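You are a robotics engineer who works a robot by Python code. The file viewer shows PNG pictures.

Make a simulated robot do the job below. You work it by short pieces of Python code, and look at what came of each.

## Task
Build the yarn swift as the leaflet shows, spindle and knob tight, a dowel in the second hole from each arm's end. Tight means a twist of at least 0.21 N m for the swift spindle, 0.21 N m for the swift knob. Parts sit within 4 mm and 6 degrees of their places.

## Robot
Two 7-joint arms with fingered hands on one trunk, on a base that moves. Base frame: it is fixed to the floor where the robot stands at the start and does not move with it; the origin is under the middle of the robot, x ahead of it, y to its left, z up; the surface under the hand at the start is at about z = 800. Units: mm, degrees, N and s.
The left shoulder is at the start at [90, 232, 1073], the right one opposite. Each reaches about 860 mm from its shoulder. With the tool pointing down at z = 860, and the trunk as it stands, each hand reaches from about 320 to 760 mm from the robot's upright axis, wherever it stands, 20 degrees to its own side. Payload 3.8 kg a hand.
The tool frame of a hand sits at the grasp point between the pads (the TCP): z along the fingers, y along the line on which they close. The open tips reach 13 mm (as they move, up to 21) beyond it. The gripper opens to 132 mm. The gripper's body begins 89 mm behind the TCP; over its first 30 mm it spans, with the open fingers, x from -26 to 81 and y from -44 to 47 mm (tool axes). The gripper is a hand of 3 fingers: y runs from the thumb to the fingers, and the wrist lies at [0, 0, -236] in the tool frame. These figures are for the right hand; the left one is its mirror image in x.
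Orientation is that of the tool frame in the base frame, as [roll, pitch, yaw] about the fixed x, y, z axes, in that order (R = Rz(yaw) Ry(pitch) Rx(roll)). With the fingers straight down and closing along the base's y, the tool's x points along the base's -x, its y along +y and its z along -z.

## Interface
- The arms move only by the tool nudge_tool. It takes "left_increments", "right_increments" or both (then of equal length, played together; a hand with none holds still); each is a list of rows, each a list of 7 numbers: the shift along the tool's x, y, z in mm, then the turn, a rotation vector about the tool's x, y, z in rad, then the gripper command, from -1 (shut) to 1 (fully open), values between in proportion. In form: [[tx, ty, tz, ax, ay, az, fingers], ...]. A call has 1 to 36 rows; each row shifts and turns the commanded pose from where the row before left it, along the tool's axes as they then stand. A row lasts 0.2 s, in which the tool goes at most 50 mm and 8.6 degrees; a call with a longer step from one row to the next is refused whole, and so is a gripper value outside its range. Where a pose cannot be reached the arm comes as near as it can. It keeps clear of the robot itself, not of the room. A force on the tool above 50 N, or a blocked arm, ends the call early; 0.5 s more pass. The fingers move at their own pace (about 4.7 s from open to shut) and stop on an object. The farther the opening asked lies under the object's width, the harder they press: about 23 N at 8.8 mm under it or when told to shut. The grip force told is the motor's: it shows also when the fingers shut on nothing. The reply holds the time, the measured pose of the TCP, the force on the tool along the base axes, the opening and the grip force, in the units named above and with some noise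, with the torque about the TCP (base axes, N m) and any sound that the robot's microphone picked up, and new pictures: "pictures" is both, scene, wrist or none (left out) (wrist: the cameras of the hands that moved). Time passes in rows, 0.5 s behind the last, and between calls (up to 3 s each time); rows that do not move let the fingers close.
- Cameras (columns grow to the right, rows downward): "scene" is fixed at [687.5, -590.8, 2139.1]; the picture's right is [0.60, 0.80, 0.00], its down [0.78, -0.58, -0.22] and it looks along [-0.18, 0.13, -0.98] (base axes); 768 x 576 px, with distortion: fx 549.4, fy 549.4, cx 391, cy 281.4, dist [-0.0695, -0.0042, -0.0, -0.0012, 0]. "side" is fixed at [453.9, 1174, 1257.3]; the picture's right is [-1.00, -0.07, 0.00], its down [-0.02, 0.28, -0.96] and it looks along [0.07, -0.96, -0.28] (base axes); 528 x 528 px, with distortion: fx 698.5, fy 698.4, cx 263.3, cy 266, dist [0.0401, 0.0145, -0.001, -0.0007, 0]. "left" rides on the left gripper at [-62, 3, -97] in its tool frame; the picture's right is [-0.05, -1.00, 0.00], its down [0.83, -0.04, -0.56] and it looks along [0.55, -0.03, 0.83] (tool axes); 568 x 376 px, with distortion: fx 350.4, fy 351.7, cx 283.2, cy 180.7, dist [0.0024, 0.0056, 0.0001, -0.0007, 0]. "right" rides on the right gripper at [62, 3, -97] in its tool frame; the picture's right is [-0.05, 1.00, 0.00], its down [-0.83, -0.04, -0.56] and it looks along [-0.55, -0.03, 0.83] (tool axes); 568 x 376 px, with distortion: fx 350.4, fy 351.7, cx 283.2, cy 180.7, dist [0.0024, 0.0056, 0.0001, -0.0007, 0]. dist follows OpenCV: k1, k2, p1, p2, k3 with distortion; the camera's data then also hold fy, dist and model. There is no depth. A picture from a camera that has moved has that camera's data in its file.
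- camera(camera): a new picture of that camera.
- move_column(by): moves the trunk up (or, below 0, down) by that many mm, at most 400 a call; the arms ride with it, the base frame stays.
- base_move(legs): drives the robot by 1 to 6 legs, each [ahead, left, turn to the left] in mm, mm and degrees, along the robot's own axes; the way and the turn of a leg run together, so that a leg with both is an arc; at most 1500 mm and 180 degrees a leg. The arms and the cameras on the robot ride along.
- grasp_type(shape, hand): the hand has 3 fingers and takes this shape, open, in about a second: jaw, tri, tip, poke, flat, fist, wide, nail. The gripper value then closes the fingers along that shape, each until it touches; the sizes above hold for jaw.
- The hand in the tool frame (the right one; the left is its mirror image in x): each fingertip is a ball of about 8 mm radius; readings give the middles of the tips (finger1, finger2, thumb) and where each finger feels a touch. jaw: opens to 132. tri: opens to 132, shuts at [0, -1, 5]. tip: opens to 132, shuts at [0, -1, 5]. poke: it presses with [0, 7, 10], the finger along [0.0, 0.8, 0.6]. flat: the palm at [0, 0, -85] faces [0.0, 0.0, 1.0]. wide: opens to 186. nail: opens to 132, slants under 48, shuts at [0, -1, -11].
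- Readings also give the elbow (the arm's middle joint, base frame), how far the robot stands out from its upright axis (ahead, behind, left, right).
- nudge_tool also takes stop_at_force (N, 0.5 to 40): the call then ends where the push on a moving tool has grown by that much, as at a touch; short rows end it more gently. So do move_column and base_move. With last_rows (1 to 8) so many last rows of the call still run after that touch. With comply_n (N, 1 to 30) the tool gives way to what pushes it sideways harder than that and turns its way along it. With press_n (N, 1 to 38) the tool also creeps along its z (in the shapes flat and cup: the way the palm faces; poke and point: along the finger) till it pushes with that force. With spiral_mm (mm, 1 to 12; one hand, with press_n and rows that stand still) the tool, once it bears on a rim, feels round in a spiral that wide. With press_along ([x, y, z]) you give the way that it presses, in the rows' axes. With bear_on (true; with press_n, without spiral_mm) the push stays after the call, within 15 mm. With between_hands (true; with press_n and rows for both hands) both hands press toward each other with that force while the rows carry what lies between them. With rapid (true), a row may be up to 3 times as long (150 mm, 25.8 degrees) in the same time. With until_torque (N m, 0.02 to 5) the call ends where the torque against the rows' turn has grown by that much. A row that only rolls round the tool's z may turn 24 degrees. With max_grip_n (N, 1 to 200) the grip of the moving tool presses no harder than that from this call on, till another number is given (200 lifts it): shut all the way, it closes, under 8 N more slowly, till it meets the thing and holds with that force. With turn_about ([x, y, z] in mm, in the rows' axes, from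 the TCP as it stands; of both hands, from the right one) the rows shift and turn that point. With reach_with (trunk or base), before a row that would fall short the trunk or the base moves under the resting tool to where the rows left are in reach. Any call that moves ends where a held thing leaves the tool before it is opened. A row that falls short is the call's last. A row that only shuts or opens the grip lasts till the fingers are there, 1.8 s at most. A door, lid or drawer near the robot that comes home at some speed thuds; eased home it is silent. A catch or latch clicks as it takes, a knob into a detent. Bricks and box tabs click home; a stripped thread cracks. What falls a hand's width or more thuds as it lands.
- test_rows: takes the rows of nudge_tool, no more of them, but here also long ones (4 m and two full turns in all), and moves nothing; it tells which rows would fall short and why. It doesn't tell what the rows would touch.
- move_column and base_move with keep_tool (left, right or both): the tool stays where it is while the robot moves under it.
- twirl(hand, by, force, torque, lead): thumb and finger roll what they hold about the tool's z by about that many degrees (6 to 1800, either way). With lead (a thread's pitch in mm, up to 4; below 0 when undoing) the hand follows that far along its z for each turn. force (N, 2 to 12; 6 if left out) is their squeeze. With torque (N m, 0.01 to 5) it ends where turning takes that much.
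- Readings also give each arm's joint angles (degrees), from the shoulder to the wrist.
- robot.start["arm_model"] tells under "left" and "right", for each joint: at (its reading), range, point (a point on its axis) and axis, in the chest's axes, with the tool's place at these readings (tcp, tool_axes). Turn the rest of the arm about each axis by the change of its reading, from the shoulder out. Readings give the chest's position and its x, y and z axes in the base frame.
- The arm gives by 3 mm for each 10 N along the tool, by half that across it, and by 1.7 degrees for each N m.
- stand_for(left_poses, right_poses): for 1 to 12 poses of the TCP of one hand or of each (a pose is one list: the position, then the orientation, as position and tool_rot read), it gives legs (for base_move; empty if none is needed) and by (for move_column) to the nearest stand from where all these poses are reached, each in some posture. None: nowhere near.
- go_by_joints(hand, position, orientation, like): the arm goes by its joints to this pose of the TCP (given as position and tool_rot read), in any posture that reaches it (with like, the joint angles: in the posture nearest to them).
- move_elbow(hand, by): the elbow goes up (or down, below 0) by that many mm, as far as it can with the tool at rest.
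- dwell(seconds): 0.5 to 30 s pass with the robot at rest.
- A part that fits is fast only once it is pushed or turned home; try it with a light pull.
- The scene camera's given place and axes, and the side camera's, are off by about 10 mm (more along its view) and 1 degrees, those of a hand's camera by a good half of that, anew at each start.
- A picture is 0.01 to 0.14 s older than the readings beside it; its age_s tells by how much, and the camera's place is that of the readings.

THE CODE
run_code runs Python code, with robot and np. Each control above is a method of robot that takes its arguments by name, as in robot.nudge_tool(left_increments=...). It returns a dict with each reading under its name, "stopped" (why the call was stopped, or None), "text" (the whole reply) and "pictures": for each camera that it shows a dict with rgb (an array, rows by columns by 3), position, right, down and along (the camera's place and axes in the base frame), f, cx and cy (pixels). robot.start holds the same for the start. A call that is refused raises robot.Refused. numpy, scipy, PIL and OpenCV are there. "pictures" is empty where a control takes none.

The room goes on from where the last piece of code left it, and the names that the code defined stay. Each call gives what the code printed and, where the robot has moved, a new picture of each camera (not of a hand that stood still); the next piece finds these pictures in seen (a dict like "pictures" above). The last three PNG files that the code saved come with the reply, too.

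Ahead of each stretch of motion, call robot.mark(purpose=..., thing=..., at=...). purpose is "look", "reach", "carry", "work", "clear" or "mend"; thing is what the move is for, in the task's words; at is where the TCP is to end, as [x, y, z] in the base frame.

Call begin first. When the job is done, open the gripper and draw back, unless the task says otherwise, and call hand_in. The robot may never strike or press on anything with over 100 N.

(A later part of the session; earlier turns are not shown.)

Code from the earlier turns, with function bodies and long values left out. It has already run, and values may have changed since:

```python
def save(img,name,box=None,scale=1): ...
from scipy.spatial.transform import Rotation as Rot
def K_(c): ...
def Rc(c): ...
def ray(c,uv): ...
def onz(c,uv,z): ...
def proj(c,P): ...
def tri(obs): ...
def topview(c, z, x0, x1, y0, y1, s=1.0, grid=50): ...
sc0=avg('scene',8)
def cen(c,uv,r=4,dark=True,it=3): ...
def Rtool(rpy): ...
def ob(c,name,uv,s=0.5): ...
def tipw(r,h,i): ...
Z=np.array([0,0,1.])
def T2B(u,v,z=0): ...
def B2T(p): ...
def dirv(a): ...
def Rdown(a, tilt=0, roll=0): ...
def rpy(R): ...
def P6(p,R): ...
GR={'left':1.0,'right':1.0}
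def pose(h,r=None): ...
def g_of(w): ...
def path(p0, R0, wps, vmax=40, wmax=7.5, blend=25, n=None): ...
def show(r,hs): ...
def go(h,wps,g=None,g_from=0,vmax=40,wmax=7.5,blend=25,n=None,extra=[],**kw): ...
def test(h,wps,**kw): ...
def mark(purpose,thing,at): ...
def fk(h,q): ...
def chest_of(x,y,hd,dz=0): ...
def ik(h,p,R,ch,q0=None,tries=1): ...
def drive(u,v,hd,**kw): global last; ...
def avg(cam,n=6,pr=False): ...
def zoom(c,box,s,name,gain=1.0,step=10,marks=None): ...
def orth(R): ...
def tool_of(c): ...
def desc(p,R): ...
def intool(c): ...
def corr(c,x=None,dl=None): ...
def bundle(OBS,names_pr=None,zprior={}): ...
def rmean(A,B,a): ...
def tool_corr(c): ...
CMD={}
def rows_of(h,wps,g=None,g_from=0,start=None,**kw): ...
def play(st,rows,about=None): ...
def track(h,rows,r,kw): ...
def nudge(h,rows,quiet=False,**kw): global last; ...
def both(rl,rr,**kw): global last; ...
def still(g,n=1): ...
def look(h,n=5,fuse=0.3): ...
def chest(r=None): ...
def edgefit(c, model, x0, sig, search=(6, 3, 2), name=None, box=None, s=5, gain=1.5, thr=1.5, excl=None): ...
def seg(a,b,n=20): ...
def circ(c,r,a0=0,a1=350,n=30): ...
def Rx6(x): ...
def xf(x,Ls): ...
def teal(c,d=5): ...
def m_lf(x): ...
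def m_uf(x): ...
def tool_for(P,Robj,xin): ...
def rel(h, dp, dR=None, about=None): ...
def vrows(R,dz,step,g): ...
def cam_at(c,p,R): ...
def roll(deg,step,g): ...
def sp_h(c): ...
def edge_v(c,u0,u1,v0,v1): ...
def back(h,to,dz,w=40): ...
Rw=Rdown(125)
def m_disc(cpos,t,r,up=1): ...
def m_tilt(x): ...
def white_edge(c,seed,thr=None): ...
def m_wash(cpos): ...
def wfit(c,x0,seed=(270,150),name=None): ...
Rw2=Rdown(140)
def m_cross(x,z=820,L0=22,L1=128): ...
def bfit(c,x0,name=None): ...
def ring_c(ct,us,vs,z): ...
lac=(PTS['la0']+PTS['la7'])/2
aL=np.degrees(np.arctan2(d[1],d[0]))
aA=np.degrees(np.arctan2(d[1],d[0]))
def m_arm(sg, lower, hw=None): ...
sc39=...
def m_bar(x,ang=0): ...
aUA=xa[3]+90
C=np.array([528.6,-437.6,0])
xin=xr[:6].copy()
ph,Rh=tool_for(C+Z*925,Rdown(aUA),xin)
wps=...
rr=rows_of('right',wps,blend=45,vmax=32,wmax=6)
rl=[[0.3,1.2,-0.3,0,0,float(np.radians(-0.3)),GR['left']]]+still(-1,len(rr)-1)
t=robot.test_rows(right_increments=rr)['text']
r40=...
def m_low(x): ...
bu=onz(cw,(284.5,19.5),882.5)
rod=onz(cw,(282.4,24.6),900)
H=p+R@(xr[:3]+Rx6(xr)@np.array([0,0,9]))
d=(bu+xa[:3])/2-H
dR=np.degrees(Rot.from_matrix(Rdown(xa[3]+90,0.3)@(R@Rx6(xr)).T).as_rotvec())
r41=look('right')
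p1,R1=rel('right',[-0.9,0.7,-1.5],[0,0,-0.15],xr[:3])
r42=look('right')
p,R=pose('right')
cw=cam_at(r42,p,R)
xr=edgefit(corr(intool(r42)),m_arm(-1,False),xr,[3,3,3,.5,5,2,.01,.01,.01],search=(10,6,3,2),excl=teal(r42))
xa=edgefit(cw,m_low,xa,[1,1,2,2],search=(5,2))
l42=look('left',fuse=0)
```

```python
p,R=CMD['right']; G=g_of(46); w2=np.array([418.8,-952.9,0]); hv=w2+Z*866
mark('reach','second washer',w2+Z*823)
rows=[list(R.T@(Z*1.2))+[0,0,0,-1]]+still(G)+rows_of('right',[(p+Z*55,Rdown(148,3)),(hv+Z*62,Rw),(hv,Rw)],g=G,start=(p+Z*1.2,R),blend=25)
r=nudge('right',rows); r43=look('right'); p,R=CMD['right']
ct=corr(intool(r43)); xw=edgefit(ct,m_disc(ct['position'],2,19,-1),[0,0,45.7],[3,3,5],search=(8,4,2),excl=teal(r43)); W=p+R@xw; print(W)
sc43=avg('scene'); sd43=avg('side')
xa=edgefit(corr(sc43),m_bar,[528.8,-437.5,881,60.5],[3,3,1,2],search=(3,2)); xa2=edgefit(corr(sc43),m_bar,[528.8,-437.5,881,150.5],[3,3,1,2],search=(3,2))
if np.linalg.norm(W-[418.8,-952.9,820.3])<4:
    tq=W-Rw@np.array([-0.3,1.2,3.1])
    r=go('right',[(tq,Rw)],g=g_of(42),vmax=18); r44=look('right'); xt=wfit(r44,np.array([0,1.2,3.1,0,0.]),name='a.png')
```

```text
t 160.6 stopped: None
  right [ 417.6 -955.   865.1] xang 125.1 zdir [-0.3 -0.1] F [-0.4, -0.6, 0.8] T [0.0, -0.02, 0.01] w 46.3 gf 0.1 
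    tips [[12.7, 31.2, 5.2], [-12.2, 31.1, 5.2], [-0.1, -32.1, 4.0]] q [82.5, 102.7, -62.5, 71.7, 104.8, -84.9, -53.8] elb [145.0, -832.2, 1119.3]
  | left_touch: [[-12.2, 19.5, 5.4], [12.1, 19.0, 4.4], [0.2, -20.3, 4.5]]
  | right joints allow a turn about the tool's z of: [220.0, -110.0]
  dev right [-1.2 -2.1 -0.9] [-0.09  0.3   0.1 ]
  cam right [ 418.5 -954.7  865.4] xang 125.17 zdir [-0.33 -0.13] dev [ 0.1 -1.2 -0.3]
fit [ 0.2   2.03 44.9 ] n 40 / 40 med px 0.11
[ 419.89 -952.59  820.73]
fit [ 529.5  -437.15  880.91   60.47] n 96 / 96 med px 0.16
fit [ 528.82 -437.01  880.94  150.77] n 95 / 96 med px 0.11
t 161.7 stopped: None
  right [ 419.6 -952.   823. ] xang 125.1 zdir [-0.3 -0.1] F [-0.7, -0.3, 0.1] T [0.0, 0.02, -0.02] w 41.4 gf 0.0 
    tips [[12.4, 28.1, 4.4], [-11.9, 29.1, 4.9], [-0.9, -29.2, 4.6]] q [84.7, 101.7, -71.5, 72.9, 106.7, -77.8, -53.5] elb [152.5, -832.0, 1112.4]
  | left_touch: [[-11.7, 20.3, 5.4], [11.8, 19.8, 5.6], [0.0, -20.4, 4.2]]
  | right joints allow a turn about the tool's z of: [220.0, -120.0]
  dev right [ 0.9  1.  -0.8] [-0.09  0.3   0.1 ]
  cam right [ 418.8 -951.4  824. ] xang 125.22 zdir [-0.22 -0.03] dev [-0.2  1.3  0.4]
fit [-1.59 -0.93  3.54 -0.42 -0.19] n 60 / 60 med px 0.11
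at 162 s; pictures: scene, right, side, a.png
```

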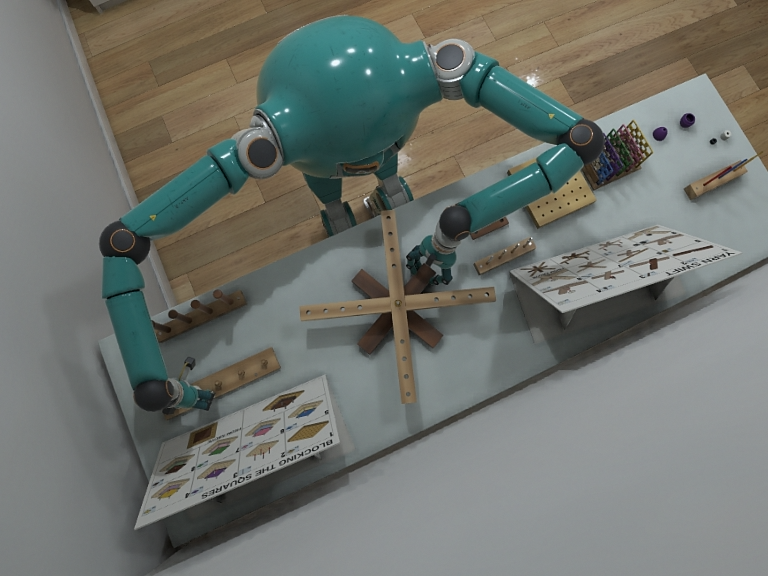

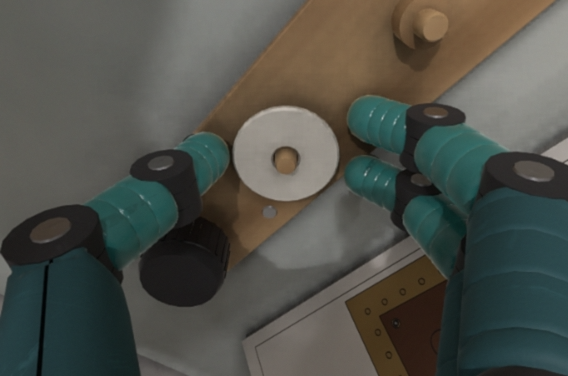

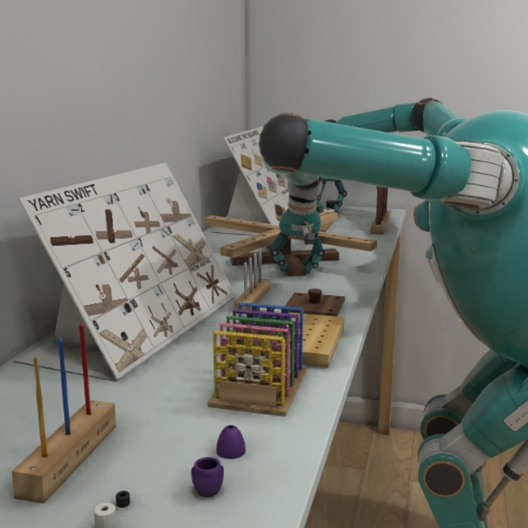

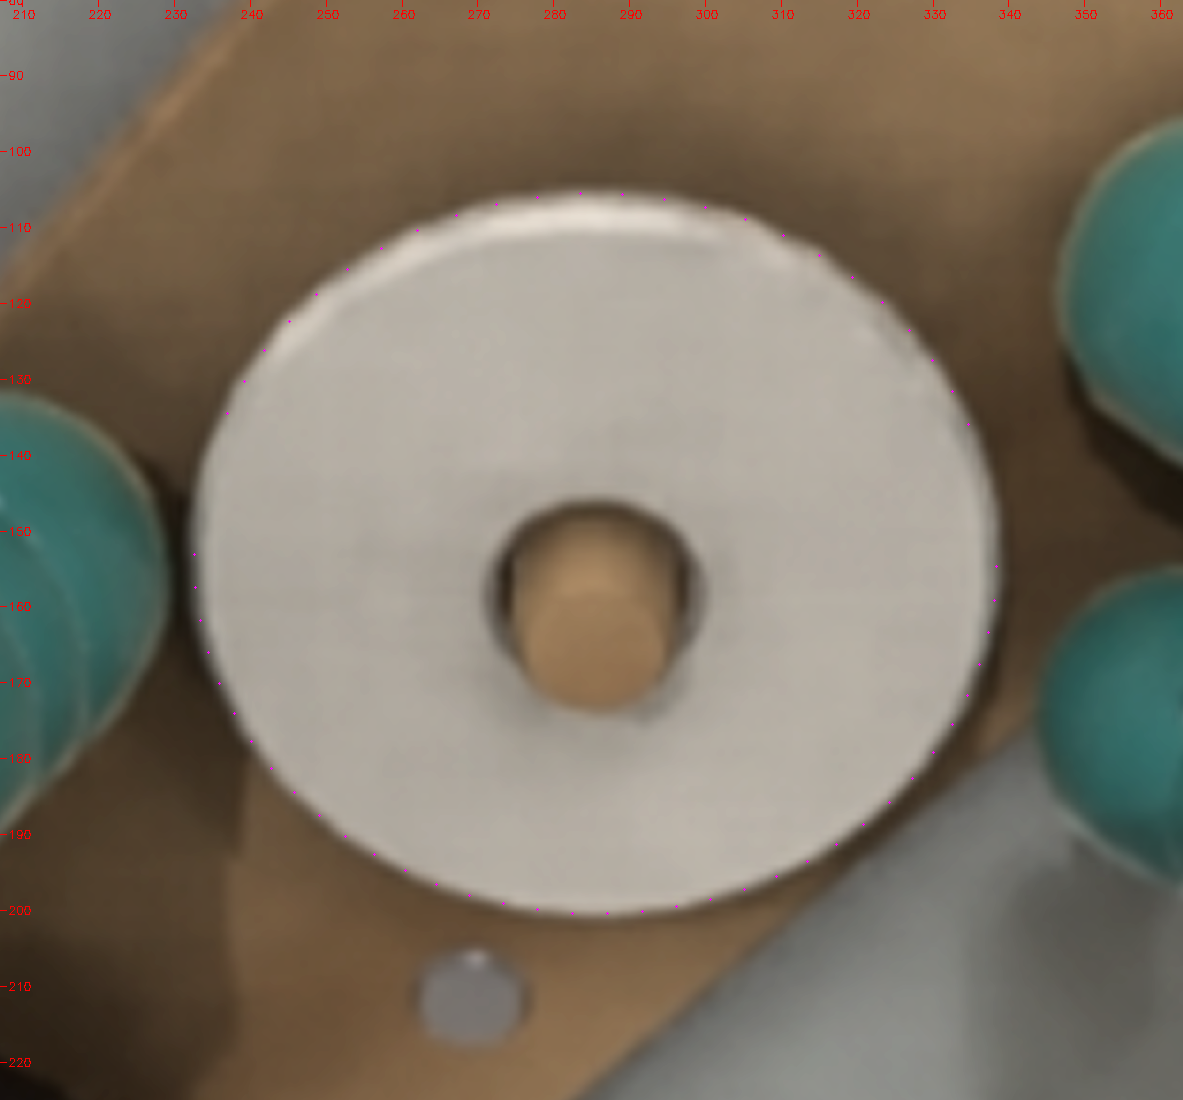

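```python
r=nudge('right',[[-1.1,-2.0,0.3,0,0,0,g_of(42)]]+still(g_of(36)),max_grip_n=3); r45=look('right'); xt=wfit(r45,np.array([0,1.2,3.1,0,0.]))
if np.linalg.norm(xt[:2]-[-0.5,1.2])<0.9 and abs(xt[2]-3.2)<0.7:
    r=nudge('right',still(g_of(29.5),2),max_grip_n=3); r46=look('right'); xt=wfit(r46,xt,name='a.png')
```

```text
t 162.8 stopped: None
  right [ 417.8 -953.9  822.1] xang 125.1 zdir [-0.2 -0.2] F [-0.6, -1.4, 1.7] T [0.04, -0.01, -0.03] w 36.1 gf 0.1 
    tips [[11.6, 26.2, 4.9], [-12.5, 26.1, 4.7], [-0.3, -26.8, 4.0]] q [84.4, 101.8, -71.5, 72.6, 106.8, -77.6, -53.8] elb [152.5, -832.0, 1112.4]
  | left_touch: [[-11.5, 20.4, 5.5], [11.5, 20.3, 4.7], [-0.3, -20.1, 3.4]]
  | right_touch: [[10.8, 25.4, 13.6], [-11.2, 24.8, 13.8], -]
  | right joints allow a turn about the tool's z of: [220.0, -110.0]
  dev right [-0.1  0.5 -1.3] [-0.14  0.11  0.01]
  cam right [ 418.3 -952.9  824. ] xang 125.16 zdir [-0.22 -0.14] dev [0.4 1.3 1. ]
fit [-0.46  0.58  2.91 -0.54 -0.68] n 57 / 60 med px 0.14
t 163.7 stopped: None
  right [ 418.1 -953.7  821.9] xang 125.1 zdir [-0.2 -0.1] F [0.7, 0.6, -0.4] T [0.02, 0.0, -0.02] w 33.5 gf 3.3 
    tips [[12.2, 23.9, 5.6], [-11.8, 23.5, 4.8], [-0.2, -24.9, 4.2]] q [84.4, 101.7, -71.5, 72.6, 106.8, -77.6, -53.8] elb [152.5, -832.0, 1112.4]
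  | left_mean force: [0.2, -0.2, -0.07]
  | left_touch: [[-11.5, 19.8, 4.9], [12.8, 20.1, 5.1], [0.1, -19.9, 4.4]]
  | right_mean force: [0.05, -0.08, 0.3]
  | right_touch: [[8.8, 16.7, 4.2], [-9.6, 17.8, 3.3], [-1.5, -16.7, 3.3]]
  | right joints allow a turn about the tool's z of: [220.0, -110.0]
  dev right [ 0.1  0.1 -1.4] [-0.02 -0.02 -0.01]
  cam right [ 418.6 -952.8  823.9] xang 125.18 zdir [-0.21 -0.13] dev [0.6 1.  1. ]
fit [-0.9   0.3   3.24 -1.42 -3.34] n 58 / 60 med px 0.18
at 164 s; pictures: scene, right, side, a.png
```

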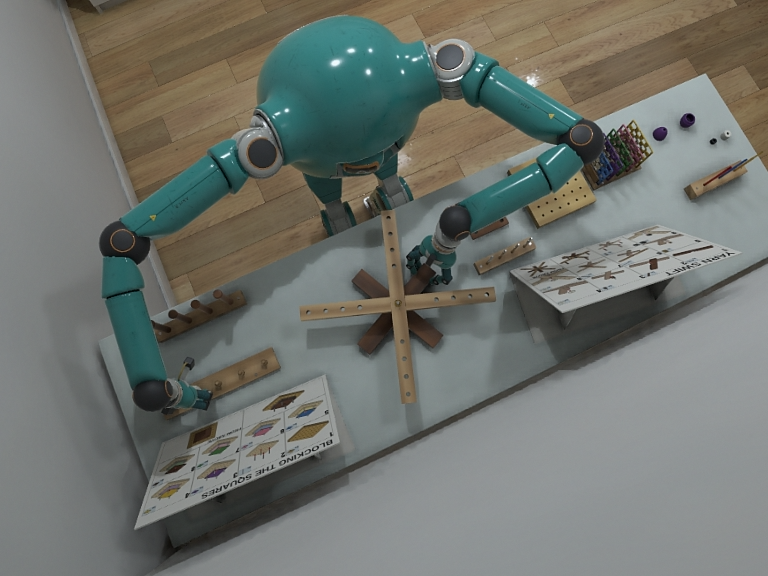

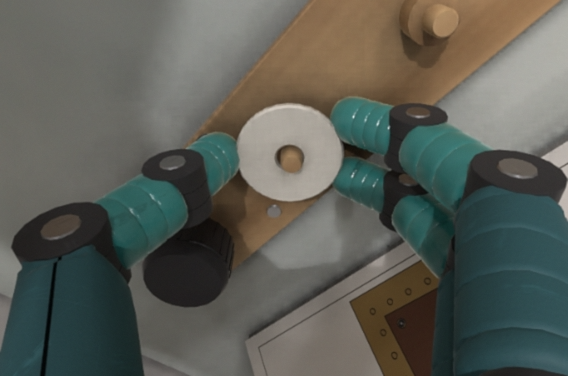

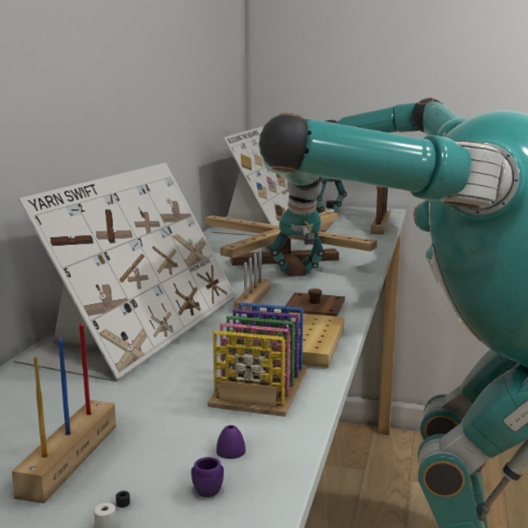

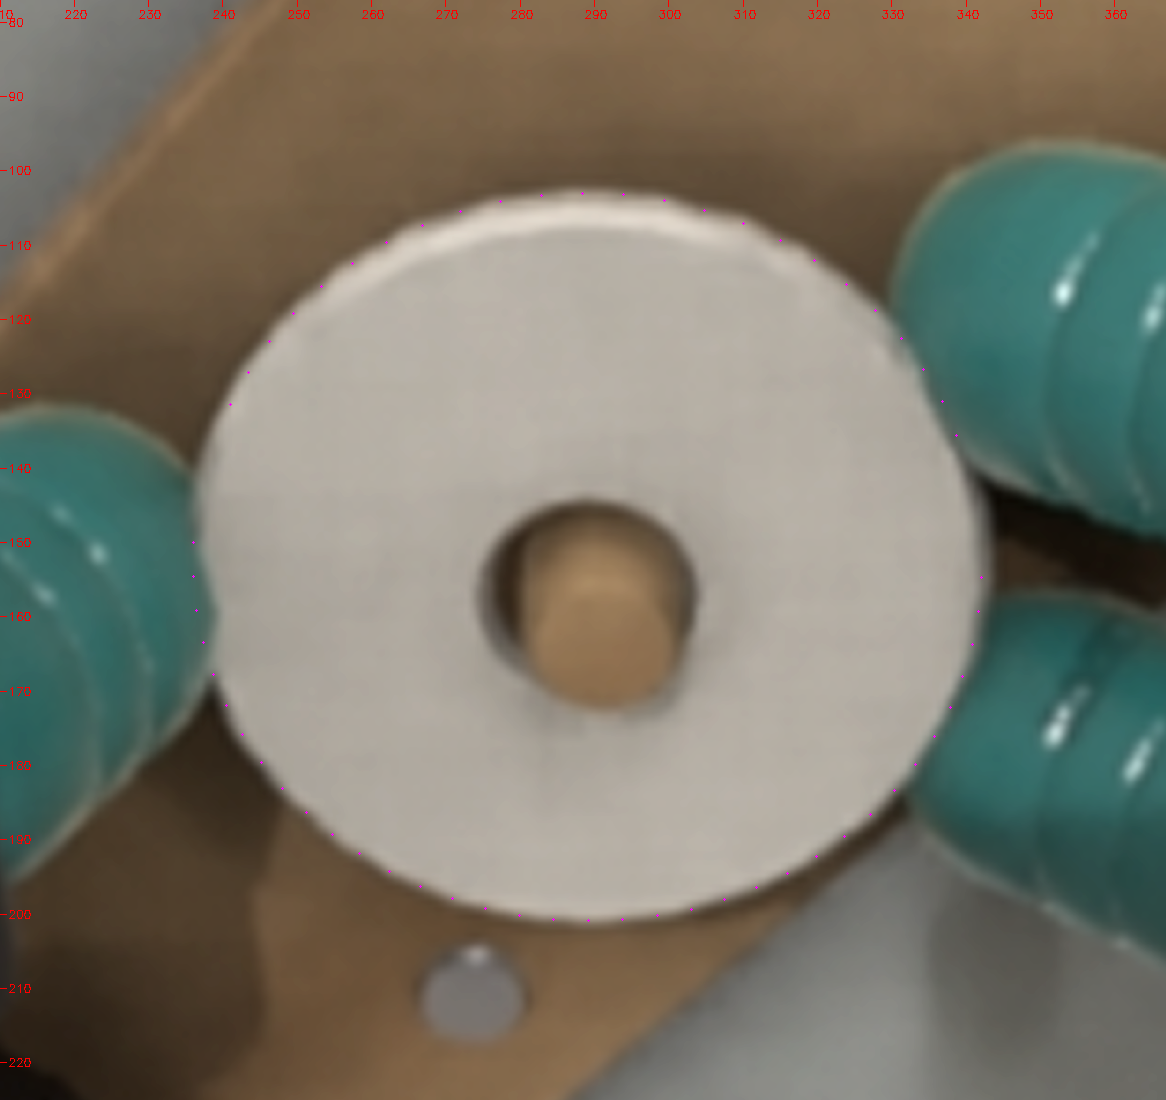

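```python
g=GR['right']; C=np.array([528.7,-437.5,0]); p,R=CMD['right']; hv=C+Z*906-Rw2@xt[:3]
mark('carry','second washer onto the spindle',C+Z*897)
r=nudge('right',vrows(R,6,3,g)+rows_of('right',[(p+Z*60,R),(T2B(585,-620,925),Rdown(134)),(hv+Z*20,Rw2),(hv,Rw2)],start=(p+Z*6,R),blend=30,vmax=38))
r47=look('right'); xt=wfit(r47,xt,seed=(262,160))
zoom(r47,(220,70,370,210),8,'a.png',1.2,10)
```

```text
t 168.3 stopped: None
  right [ 527.8 -440.4  910.1] xang 139.7 zdir [0.4 0.2] F [-0.1, -0.1, -0.1] T [0.0, -0.01, 0.04] w 33.2 gf 3.3 
    tips [[12.2, 23.9, 5.6], [-11.8, 23.5, 4.8], [-0.2, -24.9, 4.2]] q [114.3, 54.3, -64.5, 104.3, 97.3, -98.5, 16.3] elb [380.4, -697.6, 1098.2]
  | left_touch: [[-11.2, 19.9, 4.6], [11.8, 20.8, 5.7], [0.0, -19.9, 3.6]]
  | right_touch: [[7.2, 16.4, 2.8], [-9.2, 18.1, 2.9], [-0.5, -16.5, 3.2]]
  | right joints allow a turn about the tool's z of: [160.0, -180.0]
  dev right [-0.  -3.3  0.9] [ 0.18 -0.41 -0.3 ]
  cam right [ 529.1 -438.9  911.5] xang 139.77 zdir [0.31 0.09] dev [ 1.3 -0.8  2. ]
fit [-0.41  0.37  2.27 -0.53 -0.94] n 50 / 60 med px 0.19
at 168 s; pictures: scene, right, side, a.png
```

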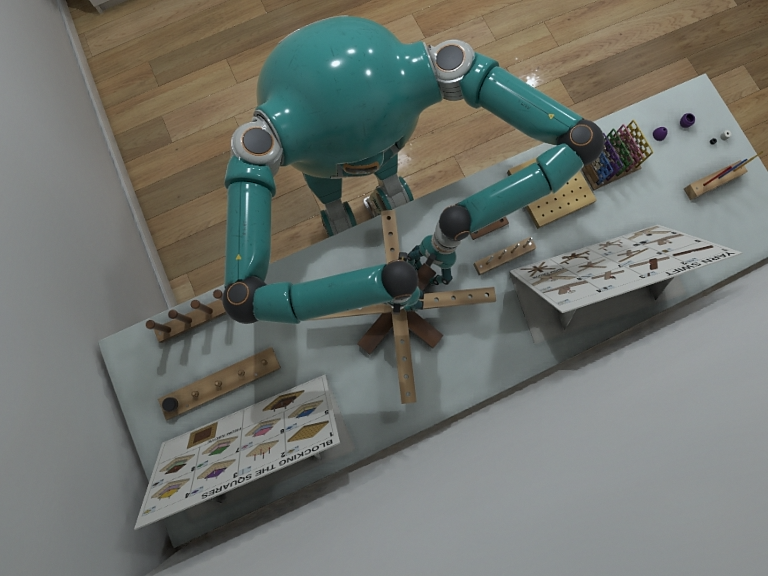

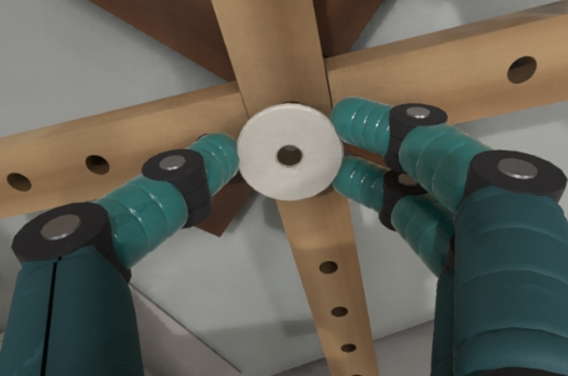

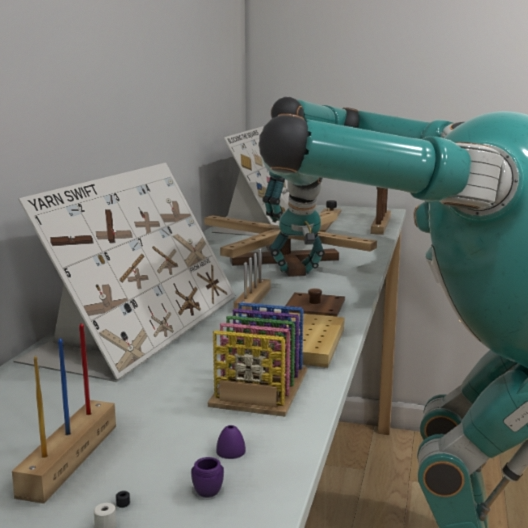

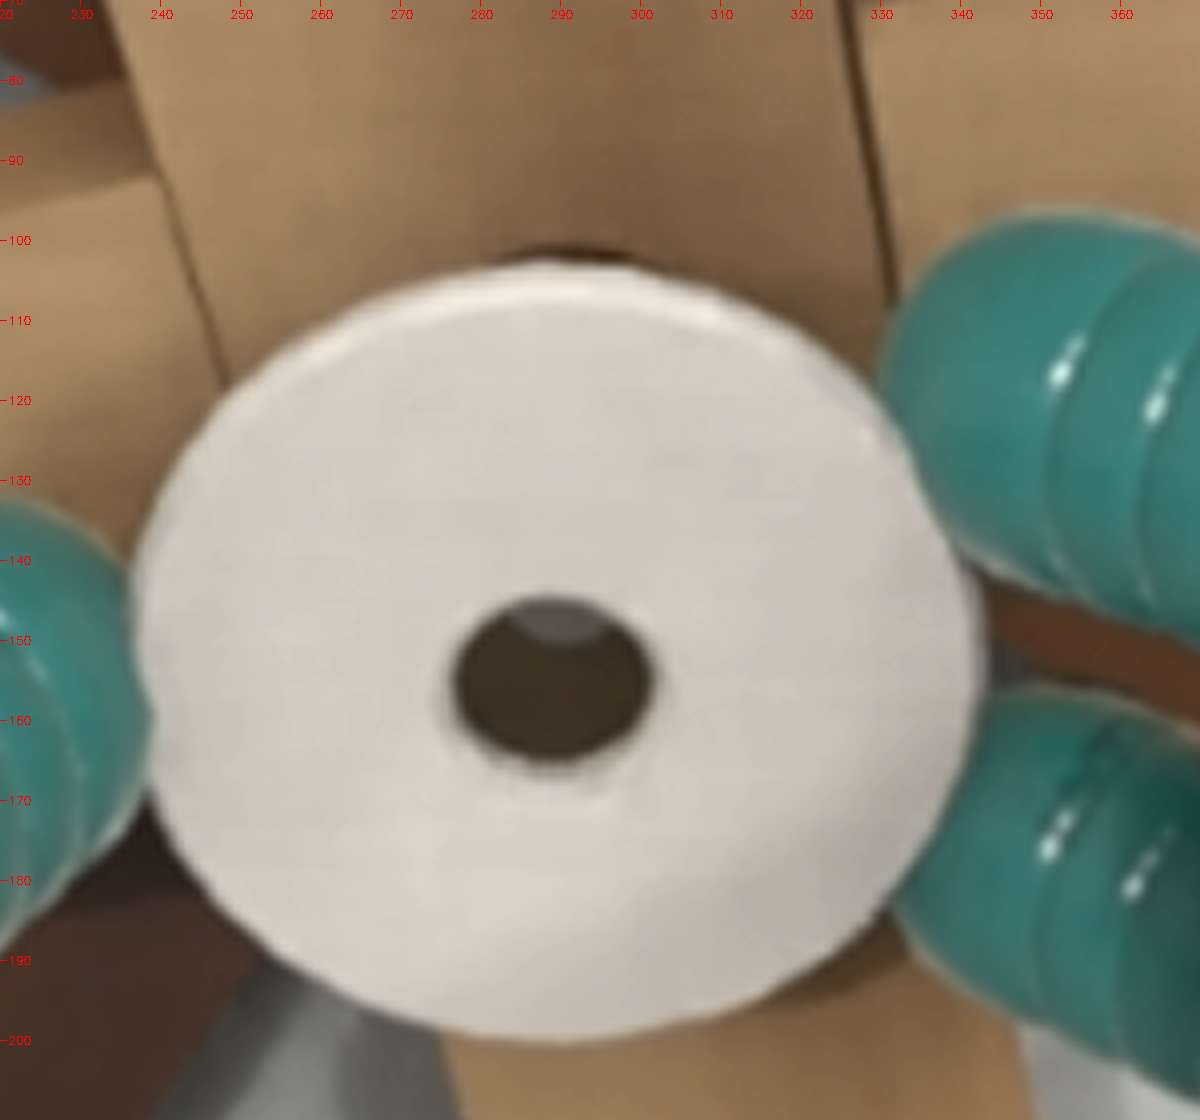

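```python
ct=corr(intool(r47)); p,R=CMD['right']; cw=cam_at(r47,p,R)
def m_holes(x):
    c0=np.array(x[:3]); return [circ(c0+k*dirv(x[3]+90*j),5.13,n=16) for j,k in ((0,90),(2,90),(2,130),(3,90),(3,130))]
xh=edgefit(cw,m_holes,[528.8,-437,881,60.5],[3,3,3,2],search=(8,4,2)); zr=p[2]-(xh[2]+18.4); print(p,zr)
rod=onz(ct,(290.4,143.2),zr); hole=onz(ct,(289.1,155.3),2.9); print(rod,hole)
d=rod-hole
r=nudge('right',[[d[0],d[1],2.0,0,0,0,g],[0,0,zr-6-2.0,0,0,0,g]]); r48=look('right'); ct=corr(intool(r48))
zoom(r48,(262,130,317,180),18,'a.png',1.3,5,proj(ct,[[hole[0],hole[1],6]]))
```

```text
fit [ 528.63 -436.1   880.86   60.64] n 80 / 80 med px 0.2
[ 528.2  -438.36  910.09] 10.83058181409001
[ 0.44  1.04 10.83] [-0.23  0.46  2.9 ]
t 169.1 stopped: None
  right [ 527.7 -436.6  906. ] xang 139.7 zdir [0.3 0.2] F [-0.4, 0.9, 0.0] T [0.0, 0.01, -0.03] w 33.2 gf 2.4 
    tips [[12.2, 23.9, 5.6], [-11.8, 23.5, 4.8], [-0.2, -24.9, 4.2]] q [113.8, 54.1, -64.7, 104.4, 96.8, -98.1, 16.4] elb [380.9, -695.1, 1097.0]
  | left_touch: [[-11.8, 20.5, 4.7], [12.2, 19.6, 4.3], [-0.2, -20.0, 3.6]]
  | right_touch: [[7.5, 16.3, 3.1], [-9.1, 18.5, 3.4], [-1.2, -16.7, 3.2]]
  | right joints allow a turn about the tool's z of: [160.0, -180.0]
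  dev right [-0.4  0.9  0.7] [ 0.18 -0.16 -0.17]
  cam right [ 527.8 -436.7  907.2] xang 139.71 zdir [0.38 0.24] dev [-0.2  0.5  1.7]
at 169 s; pictures: scene, right, side, a.png
```

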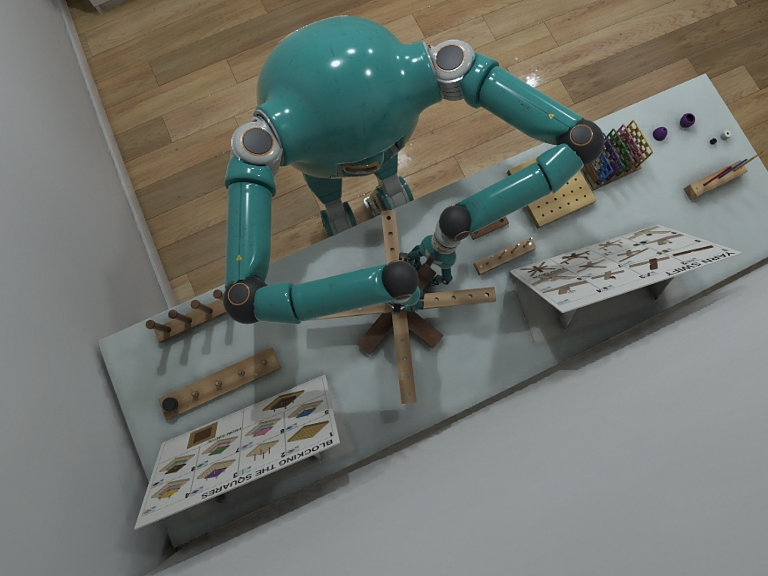

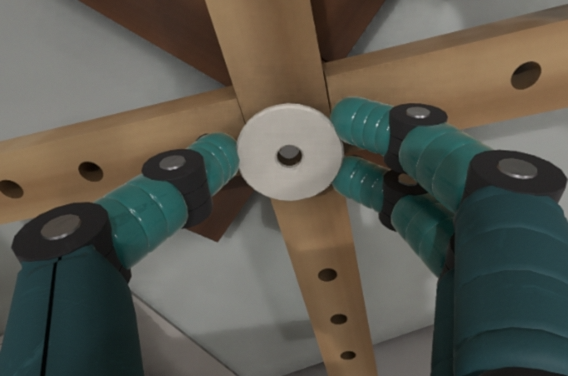

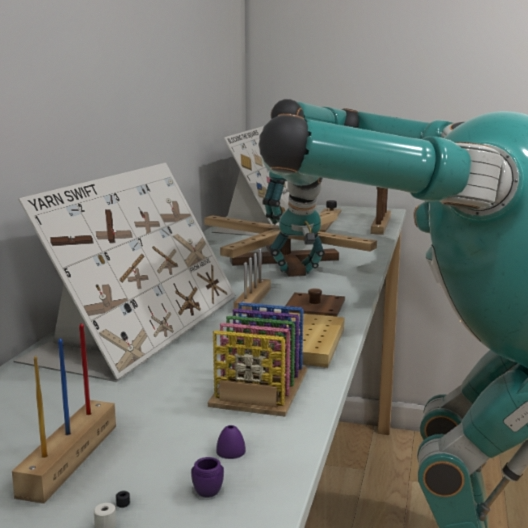

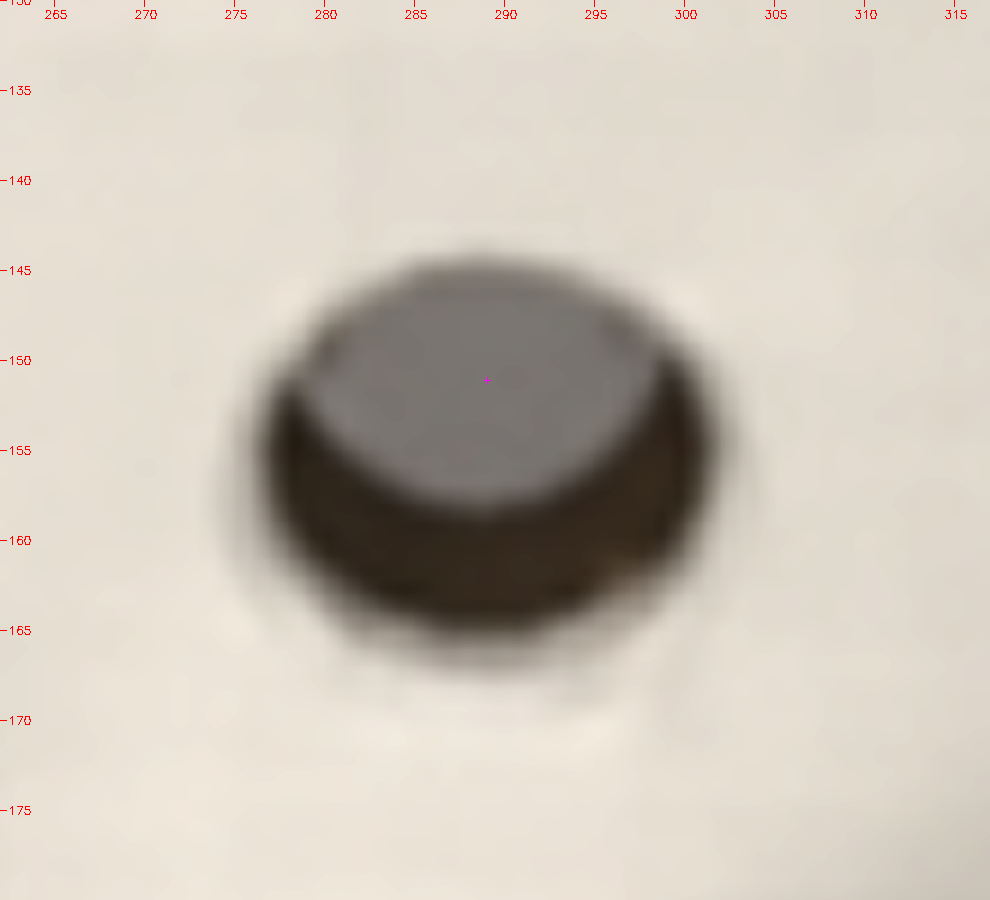

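```python
p,R=CMD['right']
r=nudge('right',vrows(R,-9,1.5,g)); r49=look('right'); xt=wfit(r49,xt,seed=(262,160)); zoom(r49,(220,70,370,210),6,'b.png',1.2,10)
if xt[2]>0 and np.abs(xt[3:]).max()<8:
    r=nudge('right',still(g_of(44))); r50=look('right'); xt=wfit(r50,np.array([0,.5,12,0,0.]),seed=(265,140)); print('washer top',CMD['right'][0][2]-xt[2])
    zoom(r50,(220,70,370,210),6,'a.png',1.2,10)
```

```text
t 170.6 stopped: None
  right [ 527.5 -437.8  896.5] xang 139.8 zdir [0.3 0.2] F [-0.2, -0.3, -0.2] T [-0.03, 0.02, -0.01] w 33.2 gf 2.9 
    tips [[12.2, 23.9, 5.6], [-11.8, 23.5, 4.8], [-0.2, -24.9, 4.2]] q [112.8, 54.0, -65.1, 104.8, 95.8, -97.4, 16.4] elb [380.4, -696.2, 1090.2]
  | left_touch: [[-11.3, 20.1, 4.4], [12.2, 20.3, 5.0], [-0.1, -19.9, 4.4]]
  | right_touch: [[8.5, 16.2, 3.3], [-9.4, 17.9, 3.7], [-1.1, -17.8, 3.3]]
  | right joints allow a turn about the tool's z of: [160.0, -180.0]
  dev right [-0.4 -0.7 -0.5] [ 0.09 -0.06  0.01]
  cam right [ 529.  -436.8  897. ] xang 139.76 zdir [0.35 0.14] dev [1.3 0.5 0.1]
fit [-0.55  0.34  2.55 -0.75 -1.33] n 51 / 60 med px 0.2
t 171.8 stopped: None
  right [ 527.5 -437.7  896.8] xang 139.8 zdir [0.3 0.2] F [0.0, 0.8, 0.0] T [0.01, 0.0, 0.02] w 43.6 gf 0.1 
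    tips [[12.0, 28.5, 5.2], [-12.4, 29.4, 4.9], [0.3, -30.5, 4.5]] q [112.9, 54.0, -65.1, 104.8, 95.9, -97.4, 16.4] elb [380.4, -696.2, 1090.2]
  | left_mean force: [-0.69, -0.3, -0.11]
  | left_touch: [[-12.0, 20.1, 4.9], [11.6, 20.5, 5.2], [0.0, -20.0, 4.5]]
  | right_mean force: [-0.07, 0.05, -0.22]
  | right joints allow a turn about the tool's z of: [160.0, -180.0]
  dev right [-0.7 -0.6 -0.1] [ 0.07 -0.03  0.02]
  cam right [ 529.1 -436.8  897.3] xang 139.77 zdir [0.37 0.16] dev [1.1 0.5 0.4]
fit [-0.64  0.05 11.5   0.53  0.37] n 60 / 60 med px 0.2
washer top 885.484317707545
at 172 s; pictures: scene, right, side, b.png, a.png
```

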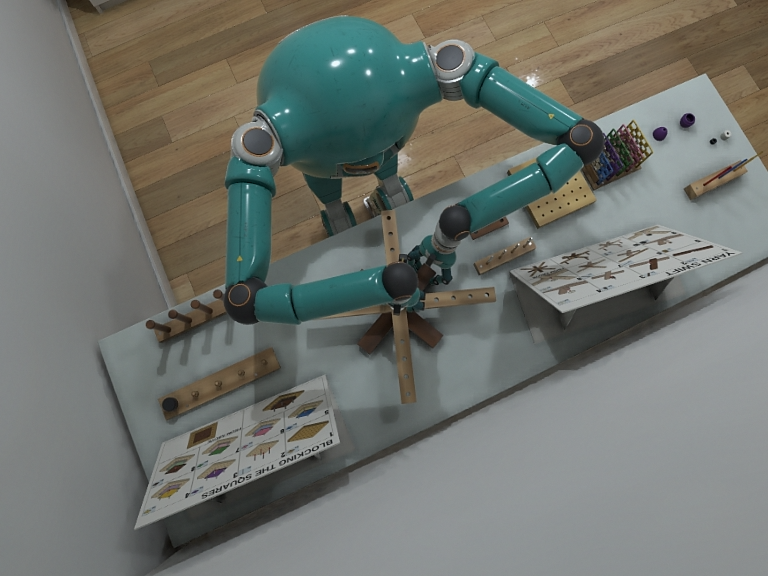

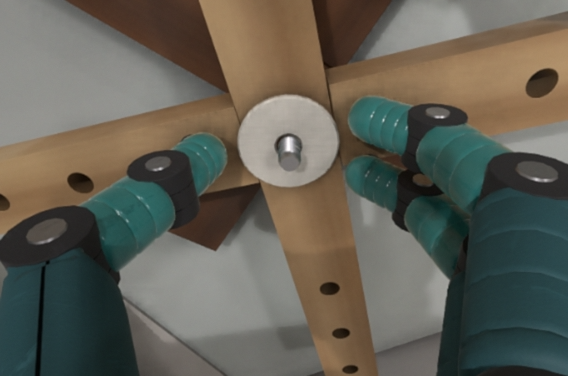

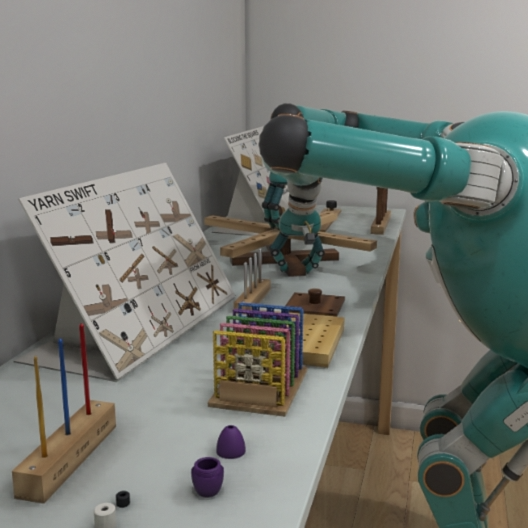

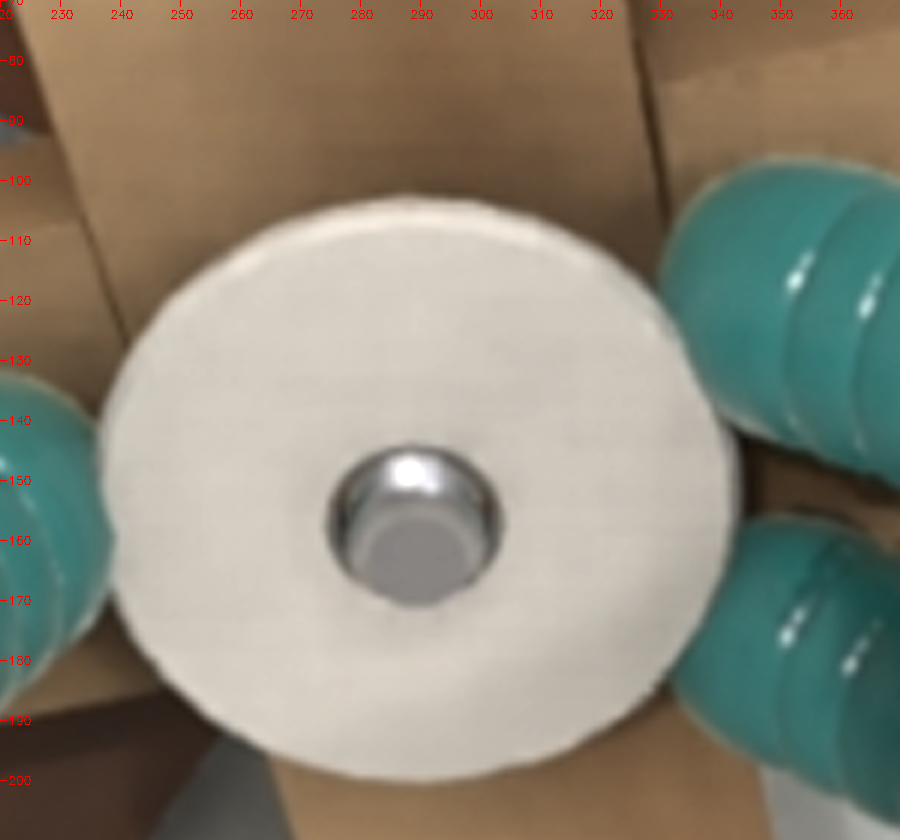

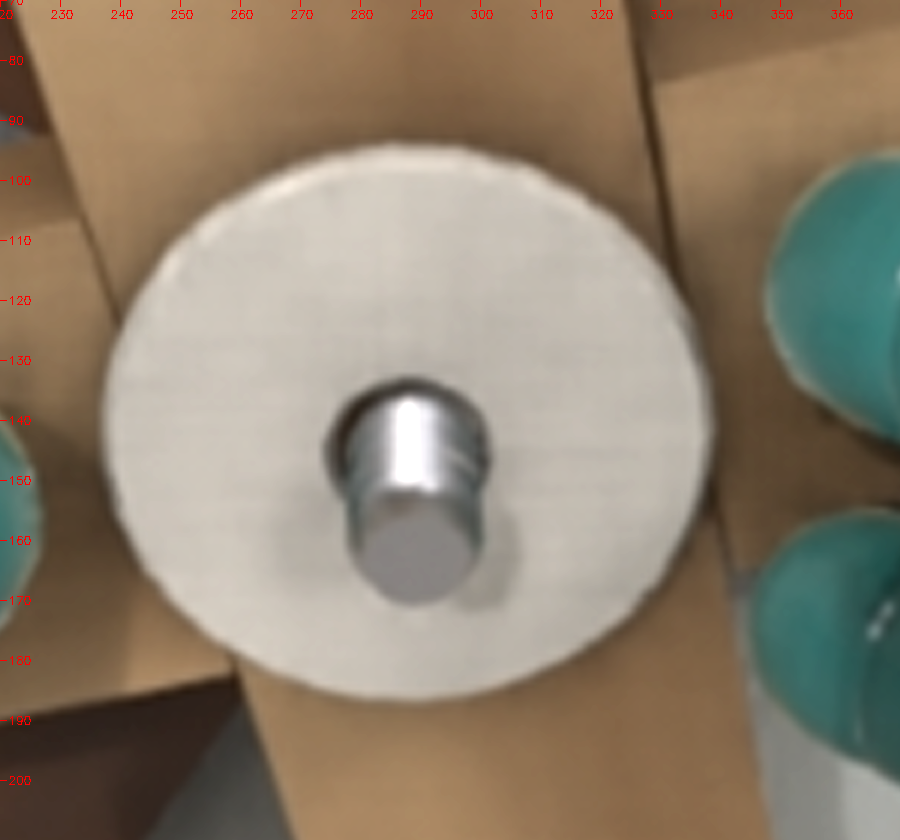

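```python
p,R=CMD['right']; Rk=Rdown(170); kn=np.array([408.3,-1011.5,0]); hv=kn+Z*880
mark('reach','swift knob',kn+Z*836)
wps=[(p+Z*36,R),(hv+Z*48,Rk),(hv,Rk)]
test('right',wps,blend=18)
r=go('right',wps,g=g_of(48),blend=18,vmax=44,max_grip_n=200); r51=look('right'); p,R=CMD['right']
zoom(r51,(210,50,370,190),8,'a.png',2.5,10,proj(cam_at(r51,p,R),[kn+Z*840]))
zoom(r44,(120,200,260,320),8,'b.png',2.5,10,proj(corr(r44),[kn+Z*840]))
```

```text
every row is in reach
right fingertips at the last pose, as now bent (base frame): [[402.0, -982.0, 877.0], [426.0, -986.0, 876.0], [403.0, -1043.0, 878.0]]
t 175.8 stopped: None
  right [  407.5 -1011.9   881.7] xang 170.2 zdir [-0.5 -0.1] F [0.7, -0.4, -0.3] T [-0.01, 0.02, 0.01] w 47.7 gf 0.1 
    tips [[12.2, 32.4, 4.6], [-11.7, 31.6, 5.2], [0.2, -32.2, 4.2]] q [87.4, 97.9, -63.8, 53.3, 102.1, -90.6, -111.8] elb [170.6, -831.6, 1107.7]
  | left_touch: [[-11.0, 19.7, 5.1], [12.5, 20.7, 5.1], [-0.4, -20.4, 4.3]]
  | right joints allow a turn about the tool's z of: [280.0, -60.0]
  dev right [-0.8 -0.4  1.7] [-0.11  0.53  0.2 ]
  cam right [  409.2 -1012.1   883.1] xang 170.23 zdir [-0.42 -0.15] dev [ 1.2 -0.4  2.6]
at 176 s; pictures: scene, right, side, a.png, b.png
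```

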